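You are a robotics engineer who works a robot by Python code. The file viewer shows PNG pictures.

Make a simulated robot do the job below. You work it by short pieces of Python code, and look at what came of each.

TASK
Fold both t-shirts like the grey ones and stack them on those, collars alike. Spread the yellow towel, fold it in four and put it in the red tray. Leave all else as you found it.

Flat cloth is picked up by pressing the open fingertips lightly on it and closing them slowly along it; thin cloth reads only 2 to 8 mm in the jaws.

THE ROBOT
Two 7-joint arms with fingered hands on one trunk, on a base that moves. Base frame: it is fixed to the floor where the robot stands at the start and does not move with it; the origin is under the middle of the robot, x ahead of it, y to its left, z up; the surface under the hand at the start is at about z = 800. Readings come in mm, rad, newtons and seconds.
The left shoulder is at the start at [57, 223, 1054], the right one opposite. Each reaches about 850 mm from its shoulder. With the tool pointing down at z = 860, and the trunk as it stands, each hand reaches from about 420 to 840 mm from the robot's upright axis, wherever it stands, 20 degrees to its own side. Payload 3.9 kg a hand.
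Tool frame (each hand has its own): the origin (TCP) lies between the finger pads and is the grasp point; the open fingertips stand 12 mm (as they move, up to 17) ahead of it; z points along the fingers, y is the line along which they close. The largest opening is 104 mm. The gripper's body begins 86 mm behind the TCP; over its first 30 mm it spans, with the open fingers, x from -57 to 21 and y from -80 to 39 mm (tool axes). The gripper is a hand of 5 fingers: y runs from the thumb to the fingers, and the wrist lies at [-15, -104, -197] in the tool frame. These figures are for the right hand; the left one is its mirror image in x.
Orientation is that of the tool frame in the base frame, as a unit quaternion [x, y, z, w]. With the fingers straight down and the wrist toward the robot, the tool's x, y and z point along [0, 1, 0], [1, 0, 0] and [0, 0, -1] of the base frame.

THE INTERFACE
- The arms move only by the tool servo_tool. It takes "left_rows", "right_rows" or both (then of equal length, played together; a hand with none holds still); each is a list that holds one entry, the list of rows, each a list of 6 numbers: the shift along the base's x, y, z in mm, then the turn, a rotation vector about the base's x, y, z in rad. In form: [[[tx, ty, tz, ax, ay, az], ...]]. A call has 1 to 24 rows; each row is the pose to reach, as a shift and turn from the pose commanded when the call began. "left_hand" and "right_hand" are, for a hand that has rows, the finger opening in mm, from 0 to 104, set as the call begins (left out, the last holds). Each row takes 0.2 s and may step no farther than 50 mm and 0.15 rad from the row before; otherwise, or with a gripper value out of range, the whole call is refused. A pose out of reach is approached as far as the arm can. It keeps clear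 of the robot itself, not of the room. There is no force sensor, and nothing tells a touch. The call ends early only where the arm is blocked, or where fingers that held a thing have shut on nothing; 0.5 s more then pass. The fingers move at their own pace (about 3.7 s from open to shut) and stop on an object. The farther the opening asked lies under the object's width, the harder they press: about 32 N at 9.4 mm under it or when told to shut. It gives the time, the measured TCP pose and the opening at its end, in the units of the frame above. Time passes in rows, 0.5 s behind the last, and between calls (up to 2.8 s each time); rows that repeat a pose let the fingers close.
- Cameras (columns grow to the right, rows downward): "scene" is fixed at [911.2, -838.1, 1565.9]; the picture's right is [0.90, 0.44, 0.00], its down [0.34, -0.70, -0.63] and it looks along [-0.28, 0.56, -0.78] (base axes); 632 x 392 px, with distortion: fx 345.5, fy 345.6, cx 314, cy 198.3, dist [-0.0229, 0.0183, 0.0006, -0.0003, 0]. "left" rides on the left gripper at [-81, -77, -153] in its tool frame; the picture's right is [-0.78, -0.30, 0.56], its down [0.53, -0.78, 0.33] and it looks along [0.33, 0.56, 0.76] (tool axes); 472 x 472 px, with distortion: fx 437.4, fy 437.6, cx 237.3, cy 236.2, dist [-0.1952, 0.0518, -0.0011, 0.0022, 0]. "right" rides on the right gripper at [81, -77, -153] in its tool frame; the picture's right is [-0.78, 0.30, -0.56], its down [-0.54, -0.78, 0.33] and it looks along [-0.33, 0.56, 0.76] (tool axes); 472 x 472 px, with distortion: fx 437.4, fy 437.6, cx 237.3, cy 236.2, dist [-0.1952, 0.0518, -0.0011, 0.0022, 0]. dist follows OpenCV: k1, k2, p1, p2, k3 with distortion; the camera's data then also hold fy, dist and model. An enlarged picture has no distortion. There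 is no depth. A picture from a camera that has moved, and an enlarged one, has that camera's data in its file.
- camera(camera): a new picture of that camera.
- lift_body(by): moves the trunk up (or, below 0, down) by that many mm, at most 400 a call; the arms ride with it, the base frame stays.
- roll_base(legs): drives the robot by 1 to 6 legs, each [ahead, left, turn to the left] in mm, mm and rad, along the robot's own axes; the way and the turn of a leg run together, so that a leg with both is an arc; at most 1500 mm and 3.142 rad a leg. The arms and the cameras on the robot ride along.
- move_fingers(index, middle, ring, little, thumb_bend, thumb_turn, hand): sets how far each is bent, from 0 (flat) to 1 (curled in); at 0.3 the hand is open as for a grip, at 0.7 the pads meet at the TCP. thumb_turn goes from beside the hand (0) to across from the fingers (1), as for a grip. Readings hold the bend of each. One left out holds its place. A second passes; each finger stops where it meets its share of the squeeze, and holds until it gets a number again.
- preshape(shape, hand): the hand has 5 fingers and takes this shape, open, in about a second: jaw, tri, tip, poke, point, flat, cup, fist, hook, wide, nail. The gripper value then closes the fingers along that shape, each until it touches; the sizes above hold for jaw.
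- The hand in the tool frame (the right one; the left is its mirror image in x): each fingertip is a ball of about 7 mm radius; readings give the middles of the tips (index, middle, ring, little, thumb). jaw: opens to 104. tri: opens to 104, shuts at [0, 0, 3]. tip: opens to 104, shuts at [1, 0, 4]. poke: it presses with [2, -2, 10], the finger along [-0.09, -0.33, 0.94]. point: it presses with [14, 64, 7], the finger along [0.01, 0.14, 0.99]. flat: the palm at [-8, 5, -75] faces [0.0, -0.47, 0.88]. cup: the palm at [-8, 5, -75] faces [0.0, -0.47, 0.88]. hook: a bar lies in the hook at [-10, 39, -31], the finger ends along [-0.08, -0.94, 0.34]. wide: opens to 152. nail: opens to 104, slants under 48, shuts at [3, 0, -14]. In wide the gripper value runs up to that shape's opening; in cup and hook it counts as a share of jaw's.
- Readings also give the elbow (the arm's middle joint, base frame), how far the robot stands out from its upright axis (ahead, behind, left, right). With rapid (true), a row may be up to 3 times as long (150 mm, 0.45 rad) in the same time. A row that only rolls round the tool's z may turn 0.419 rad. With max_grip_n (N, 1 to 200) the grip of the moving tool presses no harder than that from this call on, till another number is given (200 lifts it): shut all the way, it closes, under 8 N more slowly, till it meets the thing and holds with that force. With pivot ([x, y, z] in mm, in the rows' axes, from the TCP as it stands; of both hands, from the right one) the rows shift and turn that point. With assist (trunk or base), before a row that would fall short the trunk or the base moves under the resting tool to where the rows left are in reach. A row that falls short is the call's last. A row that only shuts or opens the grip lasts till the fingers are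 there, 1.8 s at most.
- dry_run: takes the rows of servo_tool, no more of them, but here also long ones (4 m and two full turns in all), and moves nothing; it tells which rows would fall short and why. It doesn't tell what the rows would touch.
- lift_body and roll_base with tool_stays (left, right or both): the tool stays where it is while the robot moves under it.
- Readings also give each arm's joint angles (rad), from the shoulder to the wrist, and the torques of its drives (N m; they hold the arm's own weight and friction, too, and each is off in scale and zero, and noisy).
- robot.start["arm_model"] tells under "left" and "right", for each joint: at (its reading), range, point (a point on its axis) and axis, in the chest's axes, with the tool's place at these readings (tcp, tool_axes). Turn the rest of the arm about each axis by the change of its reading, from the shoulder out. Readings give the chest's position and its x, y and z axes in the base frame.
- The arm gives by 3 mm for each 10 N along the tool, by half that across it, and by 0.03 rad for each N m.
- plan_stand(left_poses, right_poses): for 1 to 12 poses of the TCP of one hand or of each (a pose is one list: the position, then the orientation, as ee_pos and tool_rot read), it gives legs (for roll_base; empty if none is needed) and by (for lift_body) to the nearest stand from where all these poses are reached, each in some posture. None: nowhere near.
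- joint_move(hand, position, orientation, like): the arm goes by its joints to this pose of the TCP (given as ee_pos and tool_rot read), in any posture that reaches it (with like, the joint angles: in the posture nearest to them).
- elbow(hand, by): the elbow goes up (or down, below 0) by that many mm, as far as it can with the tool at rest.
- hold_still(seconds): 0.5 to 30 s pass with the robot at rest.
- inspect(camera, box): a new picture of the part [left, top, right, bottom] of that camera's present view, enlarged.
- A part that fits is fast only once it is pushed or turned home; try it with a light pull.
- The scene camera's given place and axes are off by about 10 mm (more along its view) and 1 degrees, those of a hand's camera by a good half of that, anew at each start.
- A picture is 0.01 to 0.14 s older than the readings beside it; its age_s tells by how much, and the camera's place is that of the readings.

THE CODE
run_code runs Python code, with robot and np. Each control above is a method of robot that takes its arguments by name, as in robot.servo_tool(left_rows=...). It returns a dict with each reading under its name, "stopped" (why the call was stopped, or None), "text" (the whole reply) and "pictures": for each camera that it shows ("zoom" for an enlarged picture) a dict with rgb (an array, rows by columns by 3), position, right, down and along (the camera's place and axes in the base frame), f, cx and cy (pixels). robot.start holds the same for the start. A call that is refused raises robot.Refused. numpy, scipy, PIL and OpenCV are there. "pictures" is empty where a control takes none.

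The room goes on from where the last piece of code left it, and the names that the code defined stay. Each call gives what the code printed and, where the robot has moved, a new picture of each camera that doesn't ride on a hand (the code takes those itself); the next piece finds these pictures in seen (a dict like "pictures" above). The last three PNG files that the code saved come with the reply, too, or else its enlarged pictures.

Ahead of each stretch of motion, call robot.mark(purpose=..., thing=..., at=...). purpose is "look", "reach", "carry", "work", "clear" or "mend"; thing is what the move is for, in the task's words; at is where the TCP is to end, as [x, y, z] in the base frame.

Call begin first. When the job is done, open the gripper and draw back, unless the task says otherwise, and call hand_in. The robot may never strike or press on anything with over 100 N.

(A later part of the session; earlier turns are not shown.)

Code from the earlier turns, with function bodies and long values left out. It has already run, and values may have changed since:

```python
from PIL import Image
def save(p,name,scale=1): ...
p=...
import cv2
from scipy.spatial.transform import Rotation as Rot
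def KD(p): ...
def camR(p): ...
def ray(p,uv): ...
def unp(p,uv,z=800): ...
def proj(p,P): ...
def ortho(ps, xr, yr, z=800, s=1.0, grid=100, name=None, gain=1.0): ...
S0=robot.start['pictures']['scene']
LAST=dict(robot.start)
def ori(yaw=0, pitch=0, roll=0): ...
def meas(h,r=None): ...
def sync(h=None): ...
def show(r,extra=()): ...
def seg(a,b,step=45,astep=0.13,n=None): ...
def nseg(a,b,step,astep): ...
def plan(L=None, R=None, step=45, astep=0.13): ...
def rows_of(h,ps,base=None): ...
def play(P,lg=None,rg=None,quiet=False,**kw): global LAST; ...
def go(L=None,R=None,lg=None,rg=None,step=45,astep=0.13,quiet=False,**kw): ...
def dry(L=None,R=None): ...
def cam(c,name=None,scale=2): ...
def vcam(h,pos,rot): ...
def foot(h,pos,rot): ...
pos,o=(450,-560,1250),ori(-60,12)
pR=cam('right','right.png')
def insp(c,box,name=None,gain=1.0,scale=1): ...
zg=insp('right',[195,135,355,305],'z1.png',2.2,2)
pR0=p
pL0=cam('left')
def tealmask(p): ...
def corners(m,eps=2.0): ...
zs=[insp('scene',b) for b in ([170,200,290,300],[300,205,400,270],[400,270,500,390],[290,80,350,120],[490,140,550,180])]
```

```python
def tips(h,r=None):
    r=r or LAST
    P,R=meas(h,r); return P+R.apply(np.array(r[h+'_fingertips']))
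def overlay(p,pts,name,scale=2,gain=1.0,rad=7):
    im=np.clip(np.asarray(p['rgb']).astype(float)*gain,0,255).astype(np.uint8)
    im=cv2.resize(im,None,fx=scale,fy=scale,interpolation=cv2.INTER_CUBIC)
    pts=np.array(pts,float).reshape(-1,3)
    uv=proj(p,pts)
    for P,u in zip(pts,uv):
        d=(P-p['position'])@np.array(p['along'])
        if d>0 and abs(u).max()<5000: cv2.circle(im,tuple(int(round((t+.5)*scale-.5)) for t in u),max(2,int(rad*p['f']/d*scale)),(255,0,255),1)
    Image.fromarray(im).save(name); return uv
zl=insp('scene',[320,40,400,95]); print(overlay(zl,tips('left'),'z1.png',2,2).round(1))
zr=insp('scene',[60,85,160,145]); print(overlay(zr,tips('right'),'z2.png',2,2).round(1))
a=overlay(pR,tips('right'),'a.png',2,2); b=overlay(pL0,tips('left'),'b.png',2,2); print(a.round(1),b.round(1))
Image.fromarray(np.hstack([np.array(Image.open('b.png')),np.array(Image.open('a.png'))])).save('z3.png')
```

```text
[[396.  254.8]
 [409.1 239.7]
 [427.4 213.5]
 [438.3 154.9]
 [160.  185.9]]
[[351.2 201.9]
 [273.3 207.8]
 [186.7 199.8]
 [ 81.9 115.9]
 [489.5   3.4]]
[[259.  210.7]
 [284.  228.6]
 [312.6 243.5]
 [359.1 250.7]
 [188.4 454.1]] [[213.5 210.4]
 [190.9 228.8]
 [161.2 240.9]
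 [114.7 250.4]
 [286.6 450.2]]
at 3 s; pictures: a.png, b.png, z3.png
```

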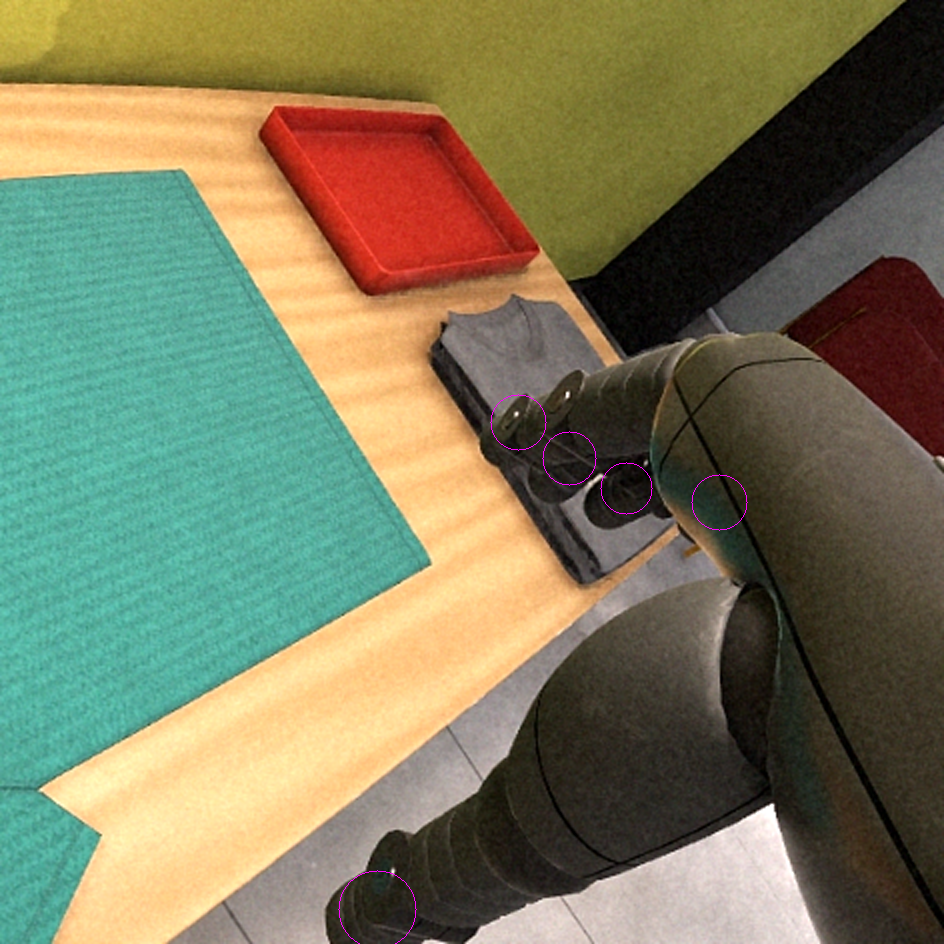

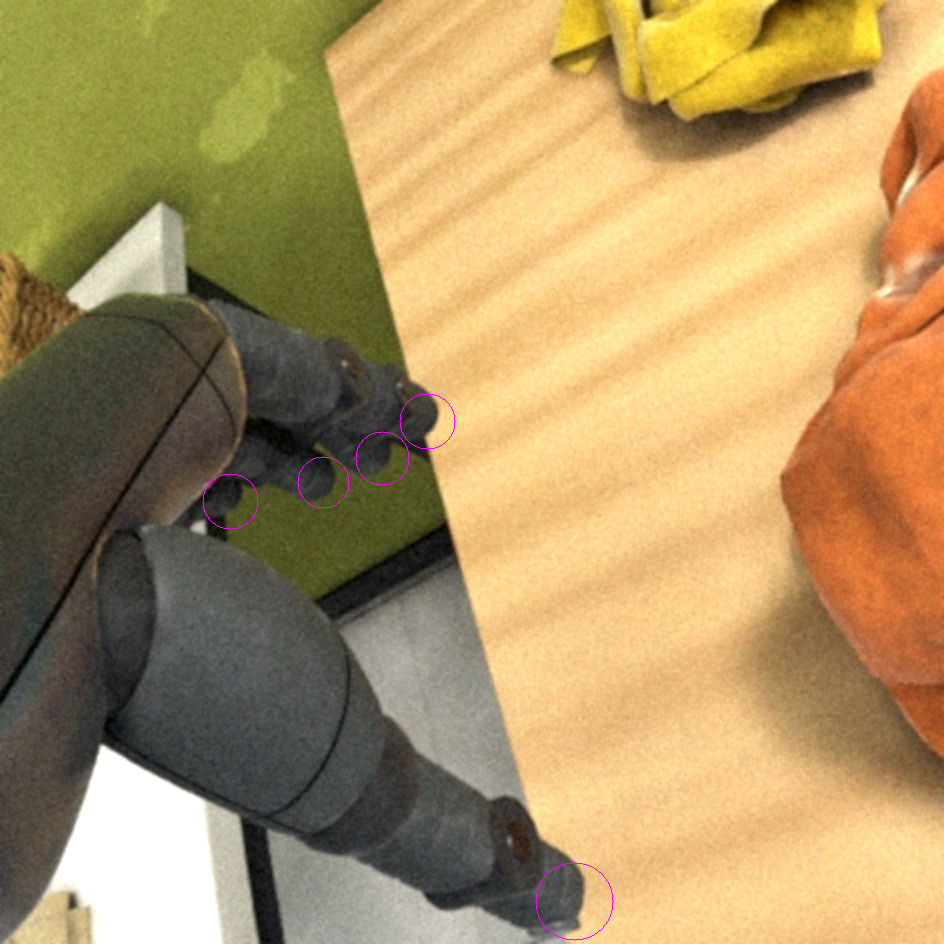

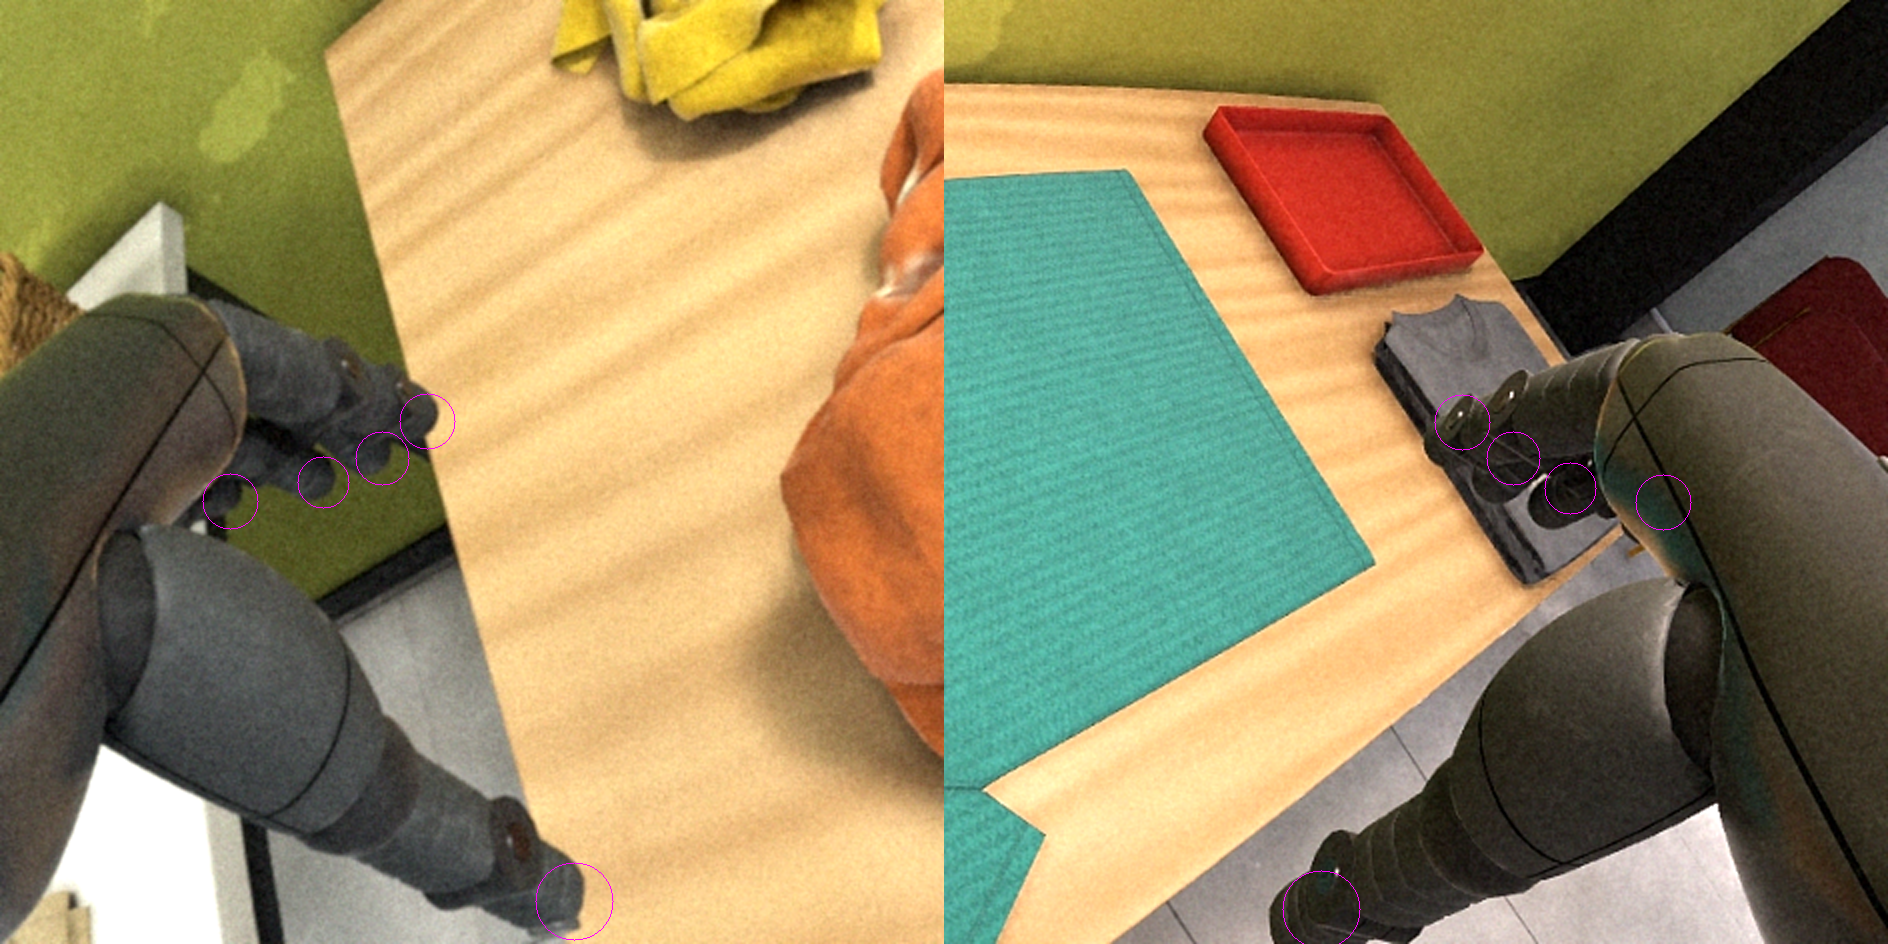

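View /workdir/runs/start0/z1.png

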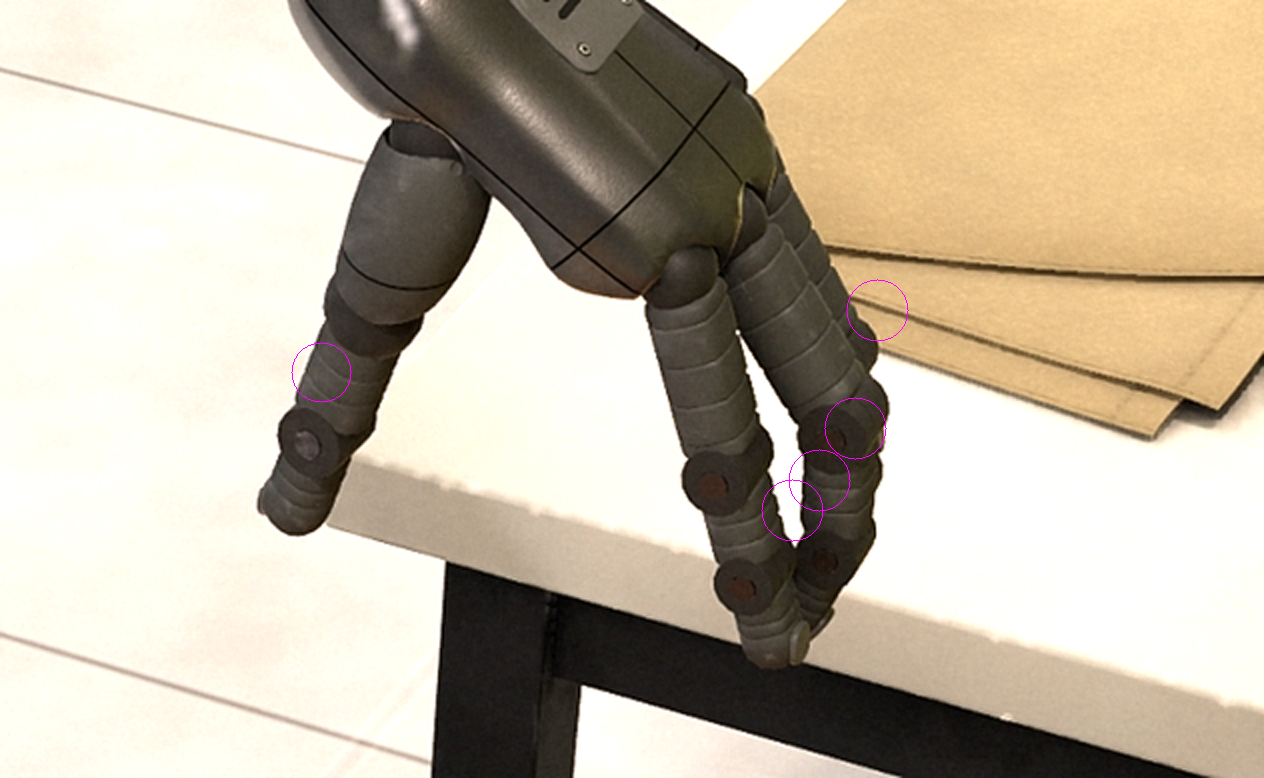

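View /workdir/runs/start0/z2.png

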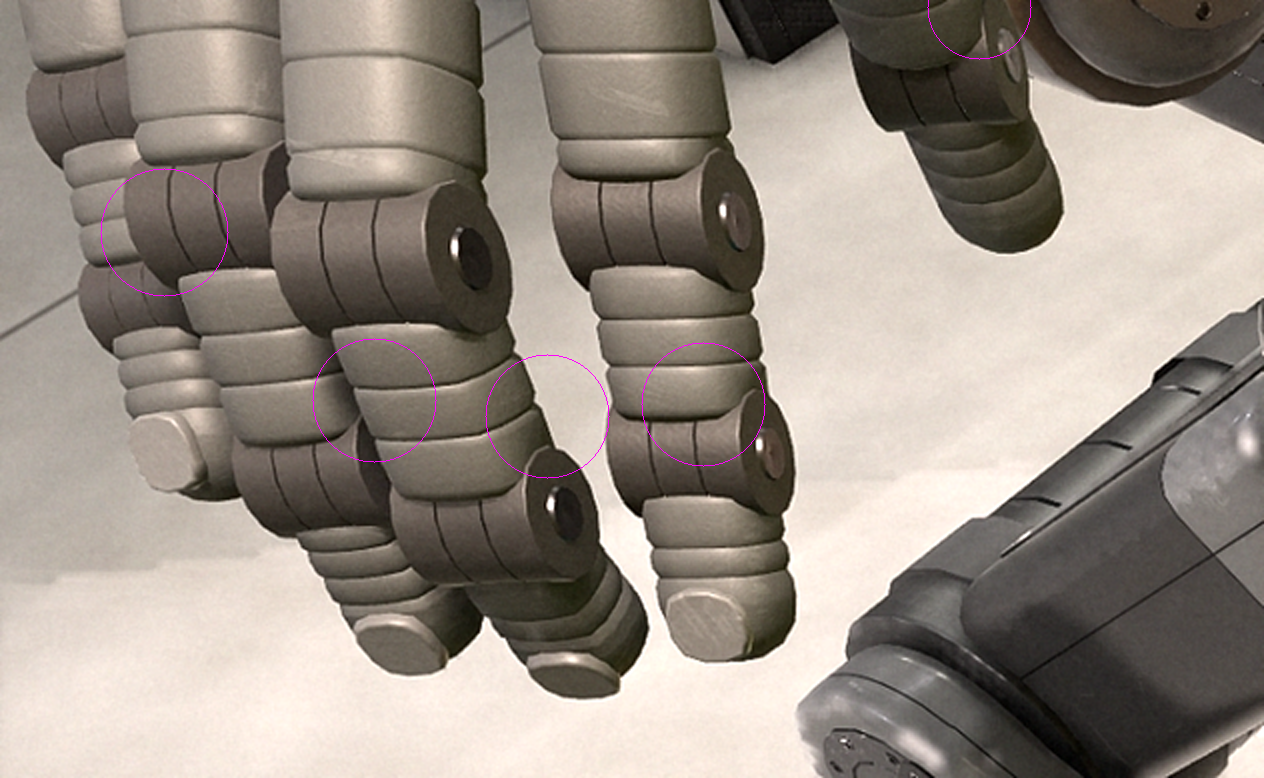

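```python
from scipy.optimize import least_squares
def corr(p,d):
    # d: shift (camera axes, mm), turn (camera axes, rad)
    q=dict(p); R=camR(p)
    u,_,vt=np.linalg.svd(R); R=u@vt
    q['position']=np.array(p['position'],float)+np.array(d[:3])@R
    R2=Rot.from_rotvec(d[3:6]).as_matrix().T@R
    q['right'],q['down'],q['along']=R2
    return q
h2=lambda u:(np.array(u,float)+.5)/2-.5
TL,TR=tips('left'),tips('right')
known=[('scene',zl,TL[0],h2((773,636)),3),('scene',zl,TL[4],h2((297,502)),3)]
for i,u in enumerate([(730,600),(585,630),(420,612),(195,442),(1005,198)]): known.append(('scene',zr,TR[i],h2(u),6))
for i,u in zip((0,1,2,4),[(506,442),(554,478),(611,503),(362,915)]): known.append(('right',pR,TR[i],h2(u),2.5))
for i,u in enumerate([(412,412),(366,448),(310,474),(216,494),(548,893)]): known.append(('left',pL0,TL[i],h2(u),2.5))
planar={
 'colN':[('scene',zs[1],(162,117),3),('right',pR0,h2((442,262)),1)],
 'colF':[('scene',zs[1],(472,254),3),('right',pR0,h2((524,137)),1)],
 'shN':[('scene',zs[0],(475,83),3),('right',pR0,h2((436,490)),1.5)],
 'shF':[('scene',S0,(418,290),1),('right',pR0,h2((626,109)),1.5)],
 'slN':[('scene',zs[0],(146,309),2),('right',pR0,h2((717,847)),1),('right',pR,h2((101,834)),1)],
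 'apN':[('scene',zs[0],(225,317),2),('right',pR,h2((39,789)),1)],
 'tabFL':[('scene',zs[4],(398,219),4),('left',pL0,h2((326,52)),1.5)],
}
names=list(planar)
def res(x):
    D={'scene':x[0:6],'right':x[6:12],'left':x[12:18]}; zt=x[18]; r=[]
    for c,(a,b) in(('scene',(10,0.015)),('right',(5,0.009)),('left',(5,0.009))): r+=list(D[c][:3]/a)+list(D[c][3:]/b)
    r.append((zt-800)/10)
    for c,p_,P,u,s in known: r+=list((proj(corr(p_,D[c]),P)[0]-u)/s)
    for i,n in enumerate(names):
        P=np.r_[x[19+2*i:21+2*i],zt+(0 if n.startswith('tab') else 2)]
        for c,p_,u,s in planar[n]: r+=list((proj(corr(p_,D[c]),P)[0]-np.array(u))/s)
    return np.array(r)
x0=np.r_[np.zeros(18),800,np.concatenate([unp(planar[n][0][1],planar[n][0][2])[0,:2] for n in names])]
sol=least_squares(res,x0,x_scale='jac'); x=sol.x
cov=np.linalg.inv(sol.jac.T@sol.jac)
print(x[:19].round(4),'\nsd',np.sqrt(np.diag(cov))[:19].round(4)); print(sol.fun.round(1))
CAL={'scene':x[0:6],'right':x[6:12],'left':x[12:18]}; ZT=x[18]
for i,n in enumerate(names): print(n,x[19+2*i:21+2*i].round())
C=lambda c,p:corr(p,CAL[c])
ortho([C('right',pR0),C('left',pL0),C('right',pR),C('scene',S0)],(250,1250),(-1600,200),z=ZT,s=0.8,name='top.png',gain=1.3);
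```

```text
[ 4.379000e-01 -9.802600e+00 -5.348500e+00  1.530000e-02 -2.300000e-03
  1.400000e-02  3.009000e+00 -2.847400e+00 -4.853900e+00  7.400000e-03
  1.100000e-03 -1.400000e-03  5.059000e+00  2.514100e+00 -6.720000e-02
  3.000000e-03 -5.600000e-03 -5.600000e-03  7.993254e+02] 
sd [4.5473e+00 2.4948e+00 2.6612e+00 2.7000e-03 4.5000e-03 2.8000e-03
 1.0800e+00 1.0695e+00 1.3278e+00 3.2000e-03 3.9000e-03 2.7000e-03
 1.5142e+00 1.4092e+00 1.8873e+00 5.6000e-03 6.6000e-03 7.0000e-03
 1.6530e+00]
[ 0.  -1.  -0.5  1.  -0.2  0.9  0.6 -0.6 -1.   0.8  0.1 -0.2  1.   0.5
 -0.   0.3 -0.6 -0.6 -0.1 -0.4 -0.4  0.8  0.1  0.4  0.5 -0.3 -0.9 -0.8
 -0.4  0.8  0.5 -0.4 -0.1 -0.2 -0.3  0.  -0.5 -0.1  0.3  0.2  0.3  0.1
  0.3  0.4  0.4 -0.2  0.1 -0.1 -0.4  0.2 -0.1 -0.3 -0.3  0.4 -0.3 -0.2
  0.4 -0.3 -0.2  0.3 -0.4  0.3  0.2  0.1 -0.3  0.3  0.   0.4  0.7 -0.4
 -0.1  0.3  0.5 -0.2 -0.1 -0.2 -0.2 -0.1  0.1 -0.5 -0.3]
colN [ 690. -329.]
colF [ 843. -339.]
shN [ 552. -381.]
shF [ 973. -408.]
slN [ 453. -624.]
apN [ 501. -606.]
tabFL [1180.  168.]
at 3 s; pictures: top.png
```

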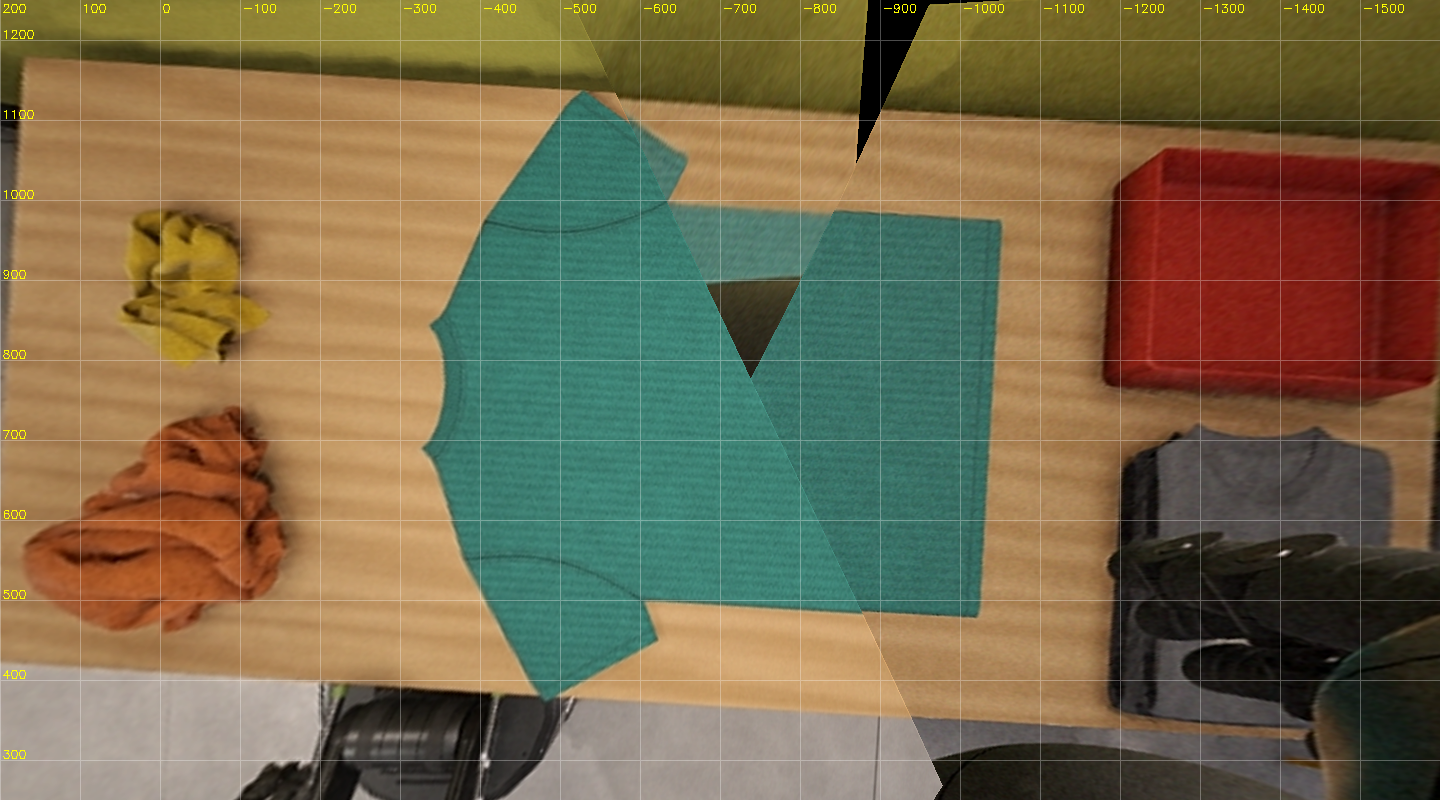

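```python
S0c,R1c,R0c=C('scene',S0),C('right',pR),C('right',pR0)
e=np.vstack([unp(C('scene',zs[3]),[(316,168)],ZT),unp(S0c,[(50,390)],ZT),unp(R1c,h2([(165,943),(586,590),(672,532)]),ZT)])
f_=np.vstack([unp(C('scene',zs[4]),[(398,219)],ZT),unp(R1c,h2([(0,84),(436,104)]),ZT),unp(R0c,h2([(632,0)]),ZT)])
print(e.round(),f_.round()); a=np.polyfit(e[:,1],e[:,0],1); b=np.polyfit(f_[:,1],f_[:,0],1); print(a,b)
TH=-np.arctan((a[0]+b[0])/2); print('table yaw',np.degrees(TH))
RT=Rot.from_euler('z',TH); OT=np.array([a[1],0,0])
def B(u,v=None,z=None):
    P=np.array(u,float) if v is None else np.array([u,v,z],float)
    return RT.apply(P)+OT
def T(P): return RT.inv().apply(np.array(P,float)-OT)
def unT(p,uv,z=None): return T(unp(p,uv,ZT if z is None else z))
print('edges',T(e).round(),T(f_).round())
print('hem',unT(R1c,h2([(431,565),(183,169)]),ZT+2).round())
for i,n in enumerate(names): print(n,T(np.r_[x[19+2*i:21+2*i],800]).round())
print('sleeves',unT(C('scene',zs[0]),[(188,101)]).round(),unT(C('scene',zs[2]),[(417,332)]).round(),unT(R0c,h2([(823,243),(805,262)])).round())
zgc=C('right',zg)
for zz in(835,845,855): print(zz,unT(zgc,h2([(188,120),(365,72),(168,203),(490,97),(607,833),(815,700)]),zz).round().tolist())
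print('grey bottom',unT(zgc,h2([(138,268),(540,876)]),803).round())
print('tray bottom',unT(R1c,h2([(262,138),(368,294),(528,270)]),800).round())
for zz in (840,850,860): print('tray rim',unT(R1c,h2([(275,107),(385,274),(540,252),(443,114)]),zz).round().tolist())
# robot body from the scene picture (points on the plane y=..)
def ony(p,uv,y):
    d=ray(p,uv);o=p['position'];return o+d*((y-o[1])/d[:,1])[:,None]
print('chest',ony(S0c,[(185,41),(185,103)],-130).round(),ony(S0c,[(229,5),(231,68)],130).round())
print('torso',ony(S0c,[(132,143),(205,200),(172,112)],-80).round())
print('robot in T',T([0,0,0]))
```

```text
[[  426.   213.   799.]
 [  357.  -935.   799.]
 [  373.  -617.   799.]
 [  357. -1194.   799.]
 [  333. -1415.   799.]] [[ 1180.   168.   799.]
 [ 1112.  -901.   799.]
 [ 1068. -1615.   799.]
 [ 1144.  -374.   799.]]
[5.41749673e-02 4.12140325e+02] [6.29615709e-02 1.16891673e+03]
table yaw -3.3518855397371587
edges [[    2.   214.   799.]
 [    0.  -937.   799.]
 [   -3.  -618.   799.]
 [   15. -1195.   799.]
 [    4. -1418.   799.]] [[  757.   213.   799.]
 [  751.  -858.   799.]
 [  749. -1573.   799.]
 [  753.  -330.   799.]]
hem [[  125. -1012.   801.]
 [  621. -1015.   801.]]
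colN [ 297. -312.  800.]
colF [ 450. -313.  800.]
shN [ 162. -372.  800.]
shF [ 583. -374.  800.]
slN [  78. -620.  800.]
apN [ 124. -600.  800.]
tabFL [757. 213. 800.]
sleeves [[  -9. -483.  799.]] [[ 755. -487.  799.]] [[ 676. -620.  799.]
 [ 621. -600.  799.]]
835 [[365.0, -1225.0, 835.0], [369.0, -1366.0, 835.0], [331.0, -1180.0, 835.0], [342.0, -1452.0, 835.0], [24.0, -1189.0, 835.0], [13.0, -1379.0, 835.0]]
845 [[360.0, -1210.0, 845.0], [364.0, -1349.0, 845.0], [326.0, -1166.0, 845.0], [337.0, -1433.0, 845.0], [25.0, -1175.0, 845.0], [15.0, -1362.0, 845.0]]
855 [[355.0, -1196.0, 855.0], [359.0, -1332.0, 855.0], [321.0, -1153.0, 855.0], [332.0, -1415.0, 855.0], [26.0, -1161.0, 855.0], [16.0, -1345.0, 855.0]]
grey bottom [[  320. -1181.   803.]
 [   24. -1179.   803.]]
tray bottom [[  667. -1159.   800.]
 [  426. -1163.   800.]
 [  420. -1499.   800.]]
tray rim [[678.0, -1161.0, 840.0], [424.0, -1157.0, 840.0], [422.0, -1484.0, 840.0], [683.0, -1493.0, 840.0]]
tray rim [[668.0, -1148.0, 850.0], [418.0, -1144.0, 850.0], [416.0, -1465.0, 850.0], [672.0, -1474.0, 850.0]]
tray rim [[657.0, -1135.0, 860.0], [411.0, -1130.0, 860.0], [410.0, -1446.0, 860.0], [661.0, -1454.0, 860.0]]
chest [[ 167. -130. 1121.]
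 [  82. -130.  891.]] [[ 136.  130. 1120.]
 [  90.  130.  886.]]
torso [[-431.  -80.  486.]
 [ -75.  -80.  238.]
 [ -65.  -80.  777.]]
robot in T [-411.43526752  -24.09705147    0.        ]
at 3 s; pictures: none, as the robot has not moved
```

```python
for xx in(800,850,900,950,1000):
    print(xx); dry(L=[((xx,200,815),ori(0))])
def oT(yaw=0,pitch=0,roll=0): return ori(yaw+np.degrees(TH),pitch,roll)
def pose(P,R): return [float(t) for t in np.r_[P,R.as_quat()]]
r=robot.plan_stand(left_poses=[pose((1080,-560,815),oT())],right_poses=[pose((950,-1020,815),oT())]); print(r['text'])
r=robot.plan_stand(left_poses=[pose((440,-550,815),oT())],right_poses=[pose((500,-1000,815),oT())]); print(r['text'])
```

```text
800
left hand would fall short: row 1 (row 1: the arm is stretched; short by 10.0 mm and 0.0 rad; the last pose is in reach with the trunk moved by -150.0 mm; with assist the robot looks for a place from which the rows are in reach)
left fingertips at the last pose, as now bent (base frame): [[857.0, 195.0, 813.0], [858.0, 212.0, 812.0], [859.0, 229.0, 816.0], [856.0, 244.0, 835.0], [740.0, 201.0, 814.0]]
850
left hand would fall short: row 1 (row 1: joint 4 at its end (1 is at the shoulder); short by 69.0 mm and 0.0 rad; the last pose is in reach with the trunk moved by -150.0 mm; with assist the robot looks for a place from which the rows are in reach)
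left fingertips at the last pose, as now bent (base frame): [[907.0, 195.0, 813.0], [908.0, 212.0, 812.0], [909.0, 229.0, 816.0], [906.0, 244.0, 835.0], [790.0, 201.0, 814.0]]
900
left hand would fall short: row 1 (row 1: the arm is stretched; short by 125.0 mm and 0.0 rad; no clear posture reaches the last pose from here; it does with the base 100.0 mm ahead and 0.0 to the left and the trunk moved by -150.0; with assist the robot looks for a place from which the rows are in reach)
left fingertips at the last pose, as now bent (base frame): [[957.0, 195.0, 813.0], [958.0, 212.0, 812.0], [959.0, 229.0, 816.0], [956.0, 244.0, 835.0], [840.0, 201.0, 814.0]]
950
left hand would fall short: row 1 (row 1: the arm is stretched; short by 178.0 mm and 0.0 rad; no clear posture reaches the last pose from here; it does with the base 200.0 mm ahead and 0.0 to the left and the trunk moved by -150.0; with assist the robot looks for a place from which the rows are in reach)
left fingertips at the last pose, as now bent (base frame): [[1007.0, 195.0, 813.0], [1008.0, 212.0, 812.0], [1009.0, 229.0, 816.0], [1006.0, 244.0, 835.0], [890.0, 201.0, 814.0]]
1000
left hand would fall short: row 1 (row 1: the arm is stretched; short by 230.0 mm and 0.0 rad; no clear posture reaches the last pose from here; it does with the base 200.0 mm ahead and 0.0 to the left and the trunk moved by -150.0; with assist the robot looks for a place from which the rows are in reach)
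left fingertips at the last pose, as now bent (base frame): [[1057.0, 195.0, 813.0], [1058.0, 212.0, 812.0], [1059.0, 229.0, 816.0], [1056.0, 244.0, 835.0], [940.0, 201.0, 814.0]]
legs: [[300.0, -600.0, 0.0], [0.0, 0.0, -0.262]]
by: 0.0
legs: [[75.0, -375.0, 0.0]]
by: 0.0
at 3 s; pictures: scene
```

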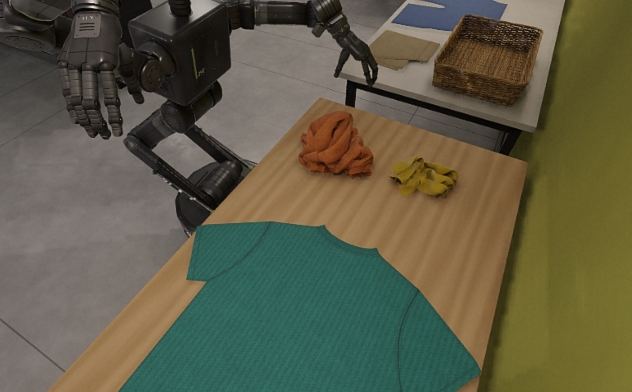

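```python
AM=robot.start['arm_model']
def fk_chest(h,q):
    m=AM[h]; R=np.eye(3); t=np.zeros(3); pts=[]; ax=[]
    for i in range(7):
        p_=np.array(m['point'][i]); a=np.array(m['axis'][i]); a=a/np.linalg.norm(a)
        pts.append(R@p_+t); ax.append(R@a)
        Ri=Rot.from_rotvec(a*(q[i]-m['at'][i])).as_matrix()
        t=R@(p_-Ri@p_)+t; R=R@Ri
    return R@np.array(m['tcp'])+t,R@np.array(m['tool_axes']).T,np.array(pts),np.array(ax)
def chest(r=None):
    r=r or LAST; return np.array(r['chest position'],float),np.array(r['chest axes'],float).T
def fk(h,q,ch=None):
    c,A=ch or chest(); P,R,pts,ax=fk_chest(h,q); return A@P+c,A@R,pts@A.T+c
print(fk('right',LAST['right_joint angles'])[0],LAST['right_ee_pos']); print(fk('right',LAST['right_joint angles'])[2].round(),LAST['right_elbow'])
def ik(h,P,R,q0,ch=None,margin=0.05,w=0.02):
    c,A=ch or chest(); Pc=A.T@(np.array(P)-c); Rc=A.T@R.as_matrix()
    rg=np.array(AM[h]['range']); lo,hi=rg[:,0]+margin,rg[:,1]-margin
    q=np.clip(np.array(q0,float),lo,hi)
    for it in range(150):
        p_,R_,pts,ax=fk_chest(h,q)
        e=np.r_[(Pc-p_)/300,Rot.from_matrix(Rc@R_.T).as_rotvec()]
        if np.linalg.norm(e)<5e-4: break
        J=np.vstack([np.cross(ax,p_-pts).T/300,ax.T]); free=np.ones(7,bool)
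        for k in range(3):
            Jf=J*free; dq=Jf.T@np.linalg.solve(Jf@Jf.T+w*w*np.eye(6),e)
            hit=((q<=lo+1e-9)&(dq<0))|((q>=hi-1e-9)&(dq>0))
            if not hit.any(): break
            free&=~hit
        q=np.clip(q+dq*min(1,0.3/max(1e-9,abs(dq).max())),lo,hi)
    return q,np.linalg.norm(e[:3])*300,np.linalg.norm(e[3:])
def basepose(r=None):
    b=(r or LAST)['robot x, y, heading']; return np.array([b[0],b[1],0.]),b[2]
def standT():
    p_,a=basepose(); return T(p_)[:2].round(1),round(np.degrees(a-TH),2)
def equiv(stand,P,R):
    # pose in table axes seen from stand (u,v,yaw deg) -> same pose relative to the robot as it stands now
    b,a=basepose(); Rs=Rot.from_euler('z',TH+np.radians(stand[2])); Rn=Rot.from_euler('z',a)
    M=Rn*Rs.inv()
    return M.apply(B(P)-B(stand[0],stand[1],0))+b,M*R
def drys(stand,L=None,R=None):
    f=lambda W:None if W is None else [equiv(stand,w[0],w[1]) for w in W]
    P=plan(f(L),f(R),step=4000,astep=3)
    r=robot.dry_run(**{h+'_rows':[rows_of(h,P[h])] for h in P})
    print(stand,' | '.join(l for l in r['text'].split('\n') if 'fingertips' not in l)[:900])
def leg_to(u,v,yaw=0):
    b,a=basepose(); d=Rot.from_euler('z',-a).apply(B(u,v,0)-b); t=TH+np.radians(yaw)-a
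    d=Rot.from_euler('z',-t/2).apply(d)/np.sinc(t/2/np.pi)
    return [float(d[0]),float(d[1]),float(t)]
def roll(u,v,yaw=0,**kw):
    global LAST
    r=robot.roll_base(legs=[leg_to(u,v,yaw)],**kw); LAST=r; sync(); show(r); print('stand',standT()); return r
for u0 in(-320,-280,-250):
  for yw in (0,20):
    drys((u0,-750,0),L=[((55,-510,900),oT(yw)),((55,-510,812),oT(yw)),((235,-510,980),oT(yw/2,-10)),((400,-510,825),oT(0,-20))],R=[((160,-985,900),oT()),((160,-985,812),oT()),((235,-985,880),oT(0,-10)),((290,-985,825),oT(0,-20))])
```

```text
[ 447.86250564 -557.41770433 1252.11976879] [449.6, -558.8, 1250.6]
[[  57. -154. 1054.]
 [  57. -223. 1054.]
 [  61. -292. 1123.]
 [  90. -448. 1291.]
 [ 174. -456. 1342.]
 [ 362. -442. 1424.]
 [ 383. -478. 1387.]] [90.0, -448.0, 1291.0]
(-320, -750, 0) left hand would fall short: row 1, 2 (row 1: joint 4 at its end (1 is at the shoulder); short by 19.0 mm and 0.0 rad; another posture of the arm reaches the last pose; with assist the robot looks for a place from which the rows are in reach)
(-320, -750, 0) left hand would fall short: row 1, 2 (row 1: joint 4 at its end (1 is at the shoulder); short by 20.0 mm and 0.017 rad; another posture of the arm reaches the last pose; with assist the robot looks for a place from which the rows are in reach)
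(-280, -750, 0) left hand would fall short: row 1, 2, 3 (row 1: joint 4 at its end (1 is at the shoulder); short by 64.0 mm and 0.0 rad; another posture of the arm reaches the last pose; with assist the robot looks for a place from which the rows are in reach)
(-280, -750, 0) left hand would fall short: row 1, 2, 3 (row 1: joint 4 at its end (1 is at the shoulder); short by 63.0 mm and 0.07 rad; another posture of the arm reaches the last pose; with assist the robot looks for a place from which the rows are in reach)
(-250, -750, 0) left hand would fall short: row 1, 2, 3 (row 1: joint 4 at its end (1 is at the shoulder); short by 94.0 mm and 0.0 rad; another posture of the arm reaches the last pose; with assist the robot looks for a place from which the rows are in reach)
(-250, -750, 0) left hand would fall short: row 1, 2, 3 (row 1: joint 4 at its end (1 is at the shoulder); short by 93.0 mm and 0.105 rad; another posture of the arm reaches the last pose; with assist the robot looks for a place from which the rows are in reach)
at 3 s; pictures: scene
```

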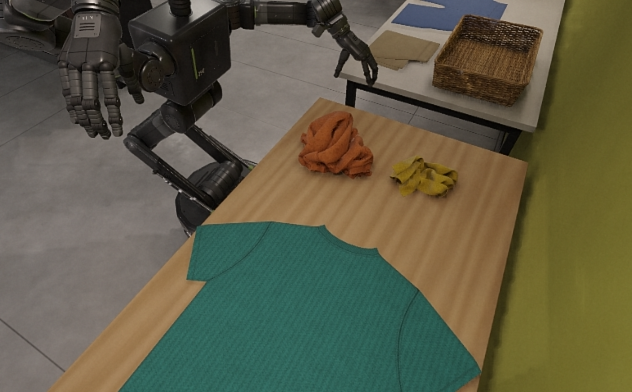

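```python
def mark(purpose,thing,P): robot.mark(purpose=purpose,thing=thing,at=[float(round(t)) for t in B(P)])
def W(u,v,z,yaw=0,pitch=0,roll_=0,step=None):
    w=(B(u,v,z),oT(yaw,pitch,roll_)); return w+(step,) if step else w
drys((-335,-805,0),L=[((49,-502,900),oT(20)),((49,-502,812),oT(20)),((235,-497,940),oT(0,-4)),((388,-497,825),oT(-20,-8))],R=[((156,-980,900),oT()),((156,-980,812),oT()),((235,-980,860),oT(0,-10)),((285,-980,825),oT(0,-20))])
mark('reach','teal t-shirt',(49,-502,860))
r=roll(-335,-805,0)
```

```text
(-335, -805, 0) left hand would fall short: row 2 (row 2: joint 4 at its end (1 is at the shoulder); short by 77.0 mm and 0.0 rad; another posture of the arm reaches the last pose; with assist the robot looks for a place from which the rows are in reach) | right hand would fall short: row 4 (row 4: joint 1, 2 at its end (1 is at the shoulder); short by 23.0 mm and 0.07 rad; another posture of the arm reaches the last pose; with assist the robot looks for a place from which the rows are in reach)
t=8.0 stopped=None
 left pos [626.3, -706.3, 975.1] gap 103.7  elbow [404.0, -439.0, 1040.0] err [0. 0. 0.]
 right pos [446.3, -1367.8, 1250.3] gap 103.7  elbow [94.0, -1234.0, 1291.0] err [0. 0. 0.]
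 base [32.1, -783.4, -0.062] chest [49.6, -785.0, 1059.5] trunk [-178.0, 214.0]
stand (array([-333.6, -804.3]), np.float64(-0.2))
at 8 s; pictures: scene
```

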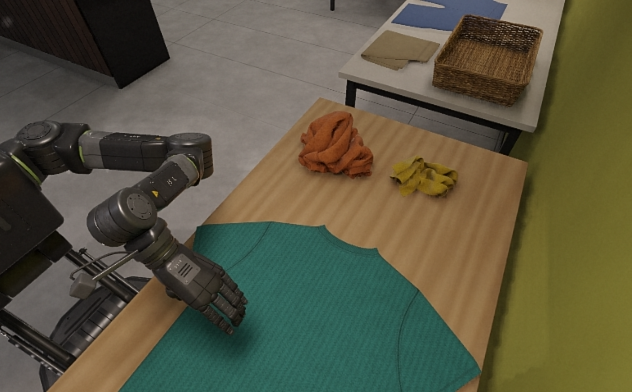

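```python
def camc(c,name=None,scale=2,gain=1.0):
    p=C(c,robot.camera(camera=c)['pictures'][c])
    if name:
        im=Image.fromarray(np.clip(np.asarray(p['rgb']).astype(float)*gain,0,255).astype('uint8')); im.resize((int(im.width*scale),int(im.height*scale)),Image.LANCZOS).save(name)
    return p
def toT(p):
    q=dict(p); q['position']=T(p['position'])
    for k in('right','down','along'): q[k]=RT.inv().apply(np.array(p[k]))
    return q
def top(ps,ur,vr,z=None,s=1.0,name='top.png',gain=1.3,grid=100):
    if isinstance(ps,dict): ps=[ps]
    return ortho([toT(p) for p in ps],ur,vr,z=ZT+2 if z is None else z,s=s,grid=grid,name=name,gain=gain)
pr=camc('right','right.png',1.5,1.6); pl=camc('left','left.png',1.5,1.6)
q=np.array(LAST['left_joint angles'])
for a in(0.035,1,2,2.3,2.513):
    q[3]=a; pts=fk_chest('left',q)[2]; print(a,np.linalg.norm(pts[5]-pts[1]).round())
def track(h,ps,q=None,ch=None):
    q=np.array(LAST[h+'_joint angles']) if q is None else q; worst=0
    for P,R in ps:
        q,ep,er=ik(h,P,R,q,ch); worst=max(worst,ep+er*300)
    return q,worst
def sols(h,P,R,ch=None,n=40):
    rg=np.array(AM[h]['range']); out=[]; rs=np.random.RandomState(0)
    for i in range(n):
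        q,ep,er=ik(h,P,R,rs.uniform(rg[:,0],rg[:,1]),ch)
        if ep<1 and er<0.01: out.append(q)
    return out
np.set_printoptions(suppress=True,linewidth=200,precision=2)
for yw in(20,0,-20):
    P,R=W(49,-502,812,yw); s=sols('left',P,R,n=20); print(yw,len(s))
    for q in s[:6]: print('  ',q,T(fk('left',q)[2][3]).round())
    dry(L=[W(49,-502,900,yw),W(49,-502,812,yw)])
```

```text
0.035 631.0
1 572.0
2 375.0
2.3 295.0
2.513 234.0
20 0
left hand would fall short: row 2 (row 2: joint 4 at its end (1 is at the shoulder); short by 77.0 mm and 0.0 rad; another posture of the arm reaches the last pose; with assist the robot looks for a place from which the rows are in reach)
left fingertips at the last pose, as now bent (base frame): [[488.0, -492.0, 810.0], [484.0, -475.0, 809.0], [480.0, -459.0, 813.0], [473.0, -445.0, 832.0], [374.0, -520.0, 811.0]]
0 0
every row is in reach
left fingertips at the last pose, as now bent (base frame): [[488.0, -512.0, 810.0], [490.0, -495.0, 809.0], [492.0, -478.0, 813.0], [490.0, -463.0, 832.0], [372.0, -499.0, 811.0]]
-20 13
   [ 0.11  0.89  0.23  2.39 -2.13  1.52 -2.94] [-268. -322.  851.]
   [ 1.88  1.61 -1.9   2.39 -2.05  0.88 -2.56] [-269. -253. 1049.]
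   [ 0.13  0.84  0.24  2.39  1.   -1.57  0.18] [-264. -334.  838.]
   [ 2.28 -0.35  2.29  2.39 -1.06 -1.31 -2.44] [  -4. -680. 1205.]
   [ 0.3   0.42  0.37  2.39  0.8  -1.93 -0.12] [-220. -440.  763.]
   [ 0.12  0.86  0.24  2.39 -2.14  1.54 -2.95] [-266. -328.  844.]
every row is in reach
left fingertips at the last pose, as now bent (base frame): [[482.0, -531.0, 810.0], [489.0, -516.0, 809.0], [497.0, -501.0, 813.0], [500.0, -486.0, 832.0], [376.0, -479.0, 811.0]]
at 8 s; pictures: scene, right.png, left.png
```

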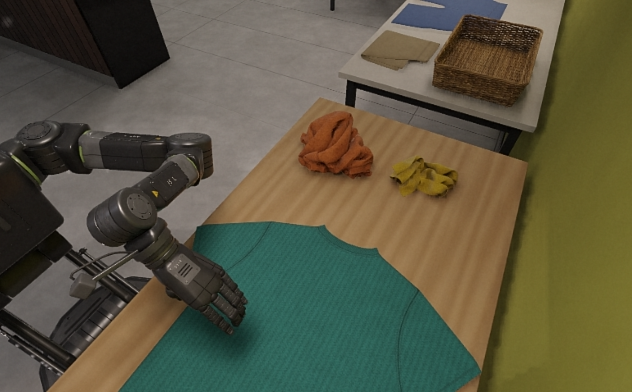

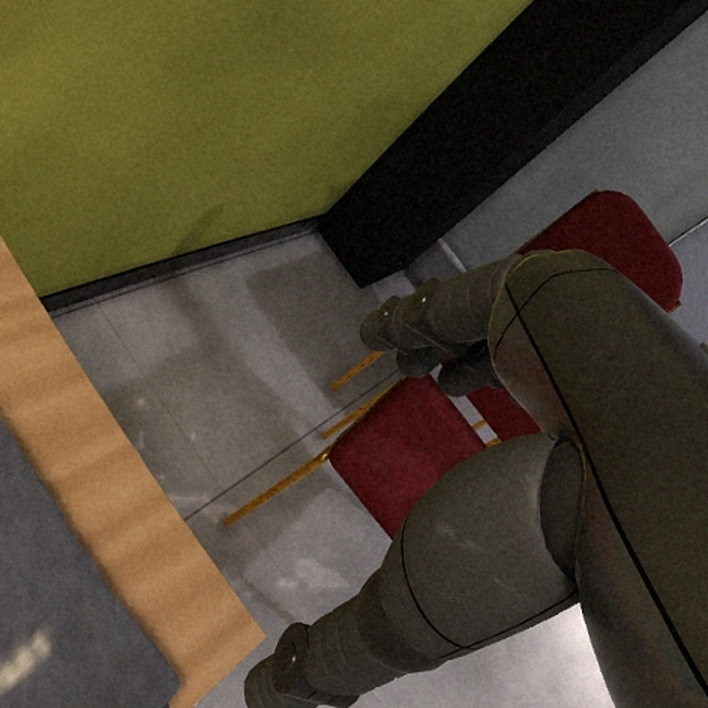

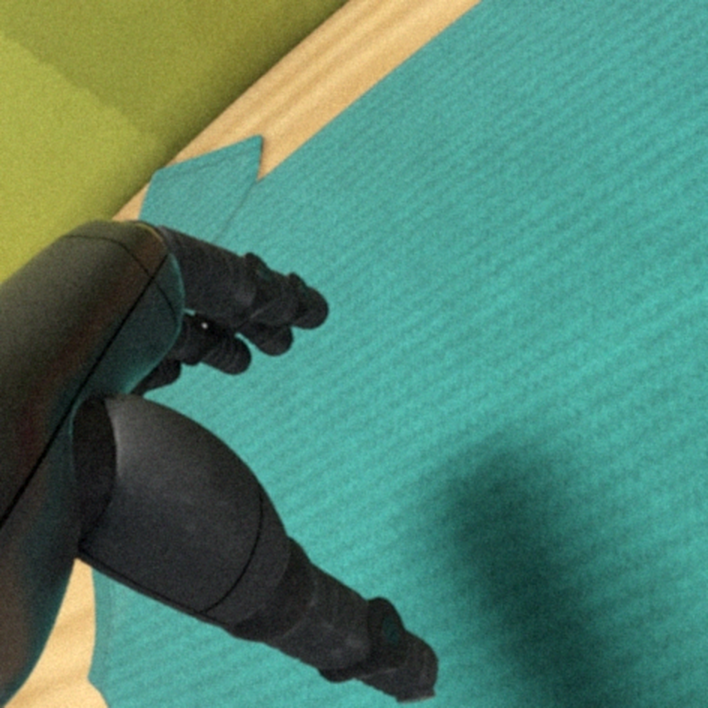

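```python
print('chair leg',unT(pr,[(150,348),(215,291),(222,259)],0).round(), 'table corner',unT(pr,[(176,424)]).round())
Lw=[W(52,-512,850,-8)]; Rw=[W(157,-978,850,0)]
dry(L=Lw+[W(52,-512,812,-8),W(235,-505,930,0,-4),W(388,-505,825,5,-8)],R=Rw+[W(157,-978,812),W(235,-978,860,0,-5),W(280,-978,825,0,-10)])
mark('reach','teal t-shirt',(52,-512,850))
r=go(L=Lw,R=Rw,lg=44,rg=38)
for k in('left_fingertips','right_fingertips','left_joint angles','right_joint angles','left_joint torques','right_joint torques','left_bend'): print(k,r[k])
pr=camc('right');pl=camc('left')
def down(h,r=None):
    t=tips(h,r).copy(); t[:,2]=ZT+2; return t
overlay(pl,down('left'),'left.png',1.6,1.6);overlay(pr,down('right'),'right.png',1.6,1.6);
```

```text
chair leg [[   87. -2149.     0.]
 [  116. -2597.     0.]
 [  219. -2758.     0.]] table corner [[   -3. -1578.   799.]]
every row is in reach
left fingertips at the last pose, as now bent (base frame): [[826.0, -530.0, 815.0], [827.0, -513.0, 814.0], [828.0, -496.0, 818.0], [827.0, -481.0, 837.0], [710.0, -527.0, 832.0]]
right fingertips at the last pose, as now bent (base frame): [[691.0, -989.0, 813.0], [690.0, -1006.0, 812.0], [690.0, -1023.0, 816.0], [690.0, -1039.0, 835.0], [575.0, -989.0, 834.0]]
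t=11.6 stopped=None
 left pos [433.1, -512.3, 850.6] gap 45.0  elbow [146.0, -238.0, 1049.0] err [-1.   1.9  0.6]
 right pos [510.8, -982.7, 850.4] gap 38.2  elbow [276.0, -1225.0, 1195.0] err [-0.9  2.8  0.4]
 base [32.1, -783.4, -0.062] chest [48.6, -782.5, 1060.1] trunk [-178.0, 214.0]
left_fingertips [[-5.9, 29.2, 4.2], [11.1, 28.8, 4.0], [26.4, 30.9, -0.2], [41.6, 31.6, -12.5], [0.0, -29.5, 2.8]]
right_fingertips [[5.6, 25.8, 3.0], [-10.4, 25.2, 4.3], [-26.9, 26.7, 0.2], [-42.7, 28.7, -12.1], [0.0, -26.4, 2.8]]
left_joint angles [1.105, 1.546, -0.96, 2.468, 1.056, -1.124, 0.89]
right_joint angles [-0.775, 2.428, 0.782, 2.164, 1.045, -0.941, 1.628]
left_joint torques [6.71, 6.84, 6.25, -0.37, -0.52, 0.53, -0.06]
right_joint torques [13.23, 1.24, 5.01, -2.66, -0.52, -0.19, -0.04]
left_bend [0.53, 0.53, 0.53, 0.53, 0.52, 1.0]
at 12 s; pictures: scene, left.png, right.png
```

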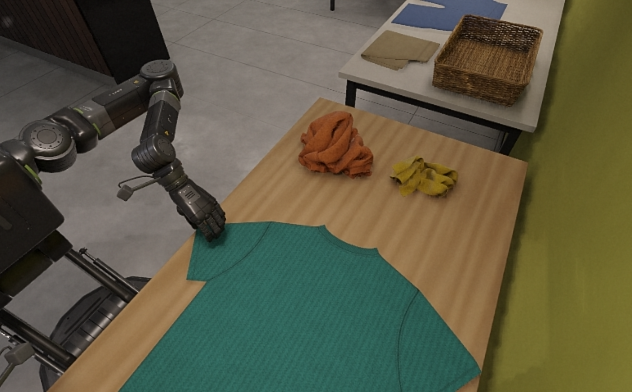

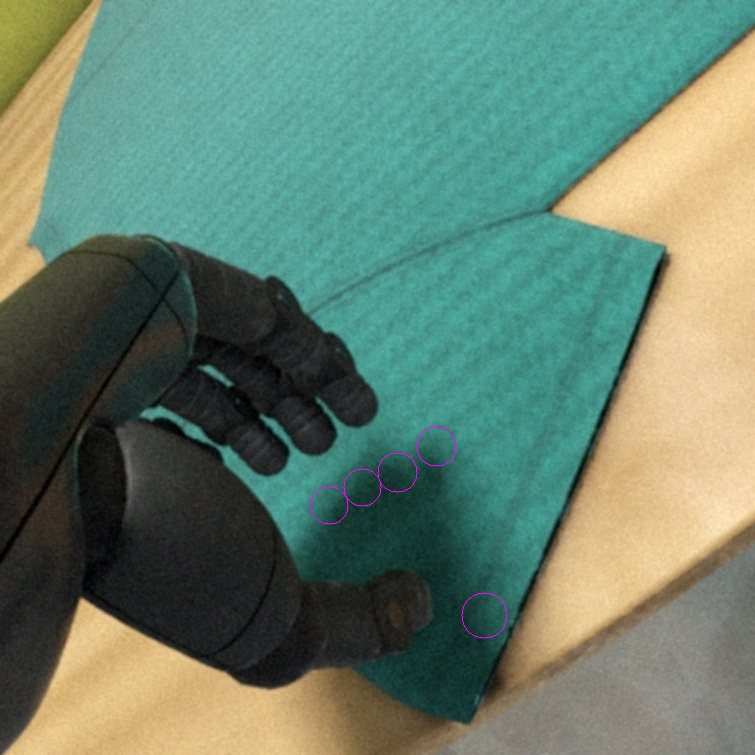

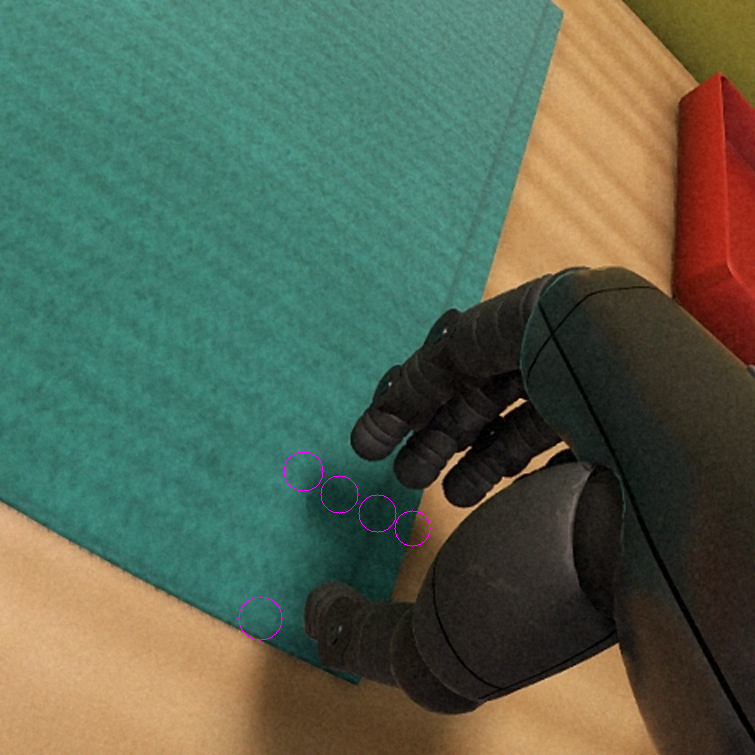

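```python
def jac(h,r=None):
    r=r or LAST
    P,R,pts=fk(h,r[h+'_joint angles'],chest(r)); ax=fk_chest(h,r[h+'_joint angles'])[3]@chest(r)[1].T
    return np.cross(ax,P-pts)/1000
def force(h,r0,r1):
    dt=np.array(r1[h+'_joint torques'])-np.array(r0[h+'_joint torques'])
    return np.linalg.lstsq(jac(h,r1),-dt,rcond=None)[0].round(1)
def tipinfo(r=None):
    r=r or LAST
    for h in('left','right'): print(h,'tcp',T(meas(h,r)[0]).round(1),'tips z',(tips(h,r)[:,2]-7).round(1),'bend',r[h+'_bend'],'gap',r[h+'_finger_gap'],'tq',r[h+'_joint torques'])
r0=LAST
mark('reach','teal t-shirt',(52,-512,809))
r=go(L=[W(52,-512,820,-8),W(52,-512,809,-8,step=4)],R=[W(157,-980,820),W(157,-980,809,step=4)],step=16)
tipinfo(); print(force('left',r0,r),force('right',r0,r))
pr=camc('right','right.png',1.6,1.6);pl=camc('left','left.png',1.6,1.6)
```

```text
t=13.1 stopped=None
 left pos [433.6, -512.7, 812.8] gap 45.0  elbow [149.0, -239.0, 1042.0] err [-0.5  1.5  3.8]
 right pos [511.0, -985.0, 812.6] gap 38.2  elbow [291.0, -1223.0, 1173.0] err [-0.6  2.5  3.6]
 base [32.1, -783.4, -0.062] chest [47.5, -782.7, 1060.3] trunk [-178.0, 214.0]
left tcp [  51.4 -510.6  812.8] tips z [801.8 801.6 806.3 818.6 802.8] bend [0.53, 0.53, 0.53, 0.53, 0.52, 1.0] gap 45.0 tq [4.74, 5.79, 3.83, 0.33, -0.01, 0.1, -0.03]
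right tcp [ 156.3 -977.5  812.6] tips z [802.7 802.8 805.5 817.8 802.7] bend [0.56, 0.56, 0.55, 0.55, 0.55, 1.0] gap 38.2 tq [11.0, 1.41, 3.69, -1.23, -0.15, -0.2, -0.01]
[1.3 1.7 5.8] [ 2.3 -0.3  3.6]
at 13 s; pictures: scene, right.png, left.png
```

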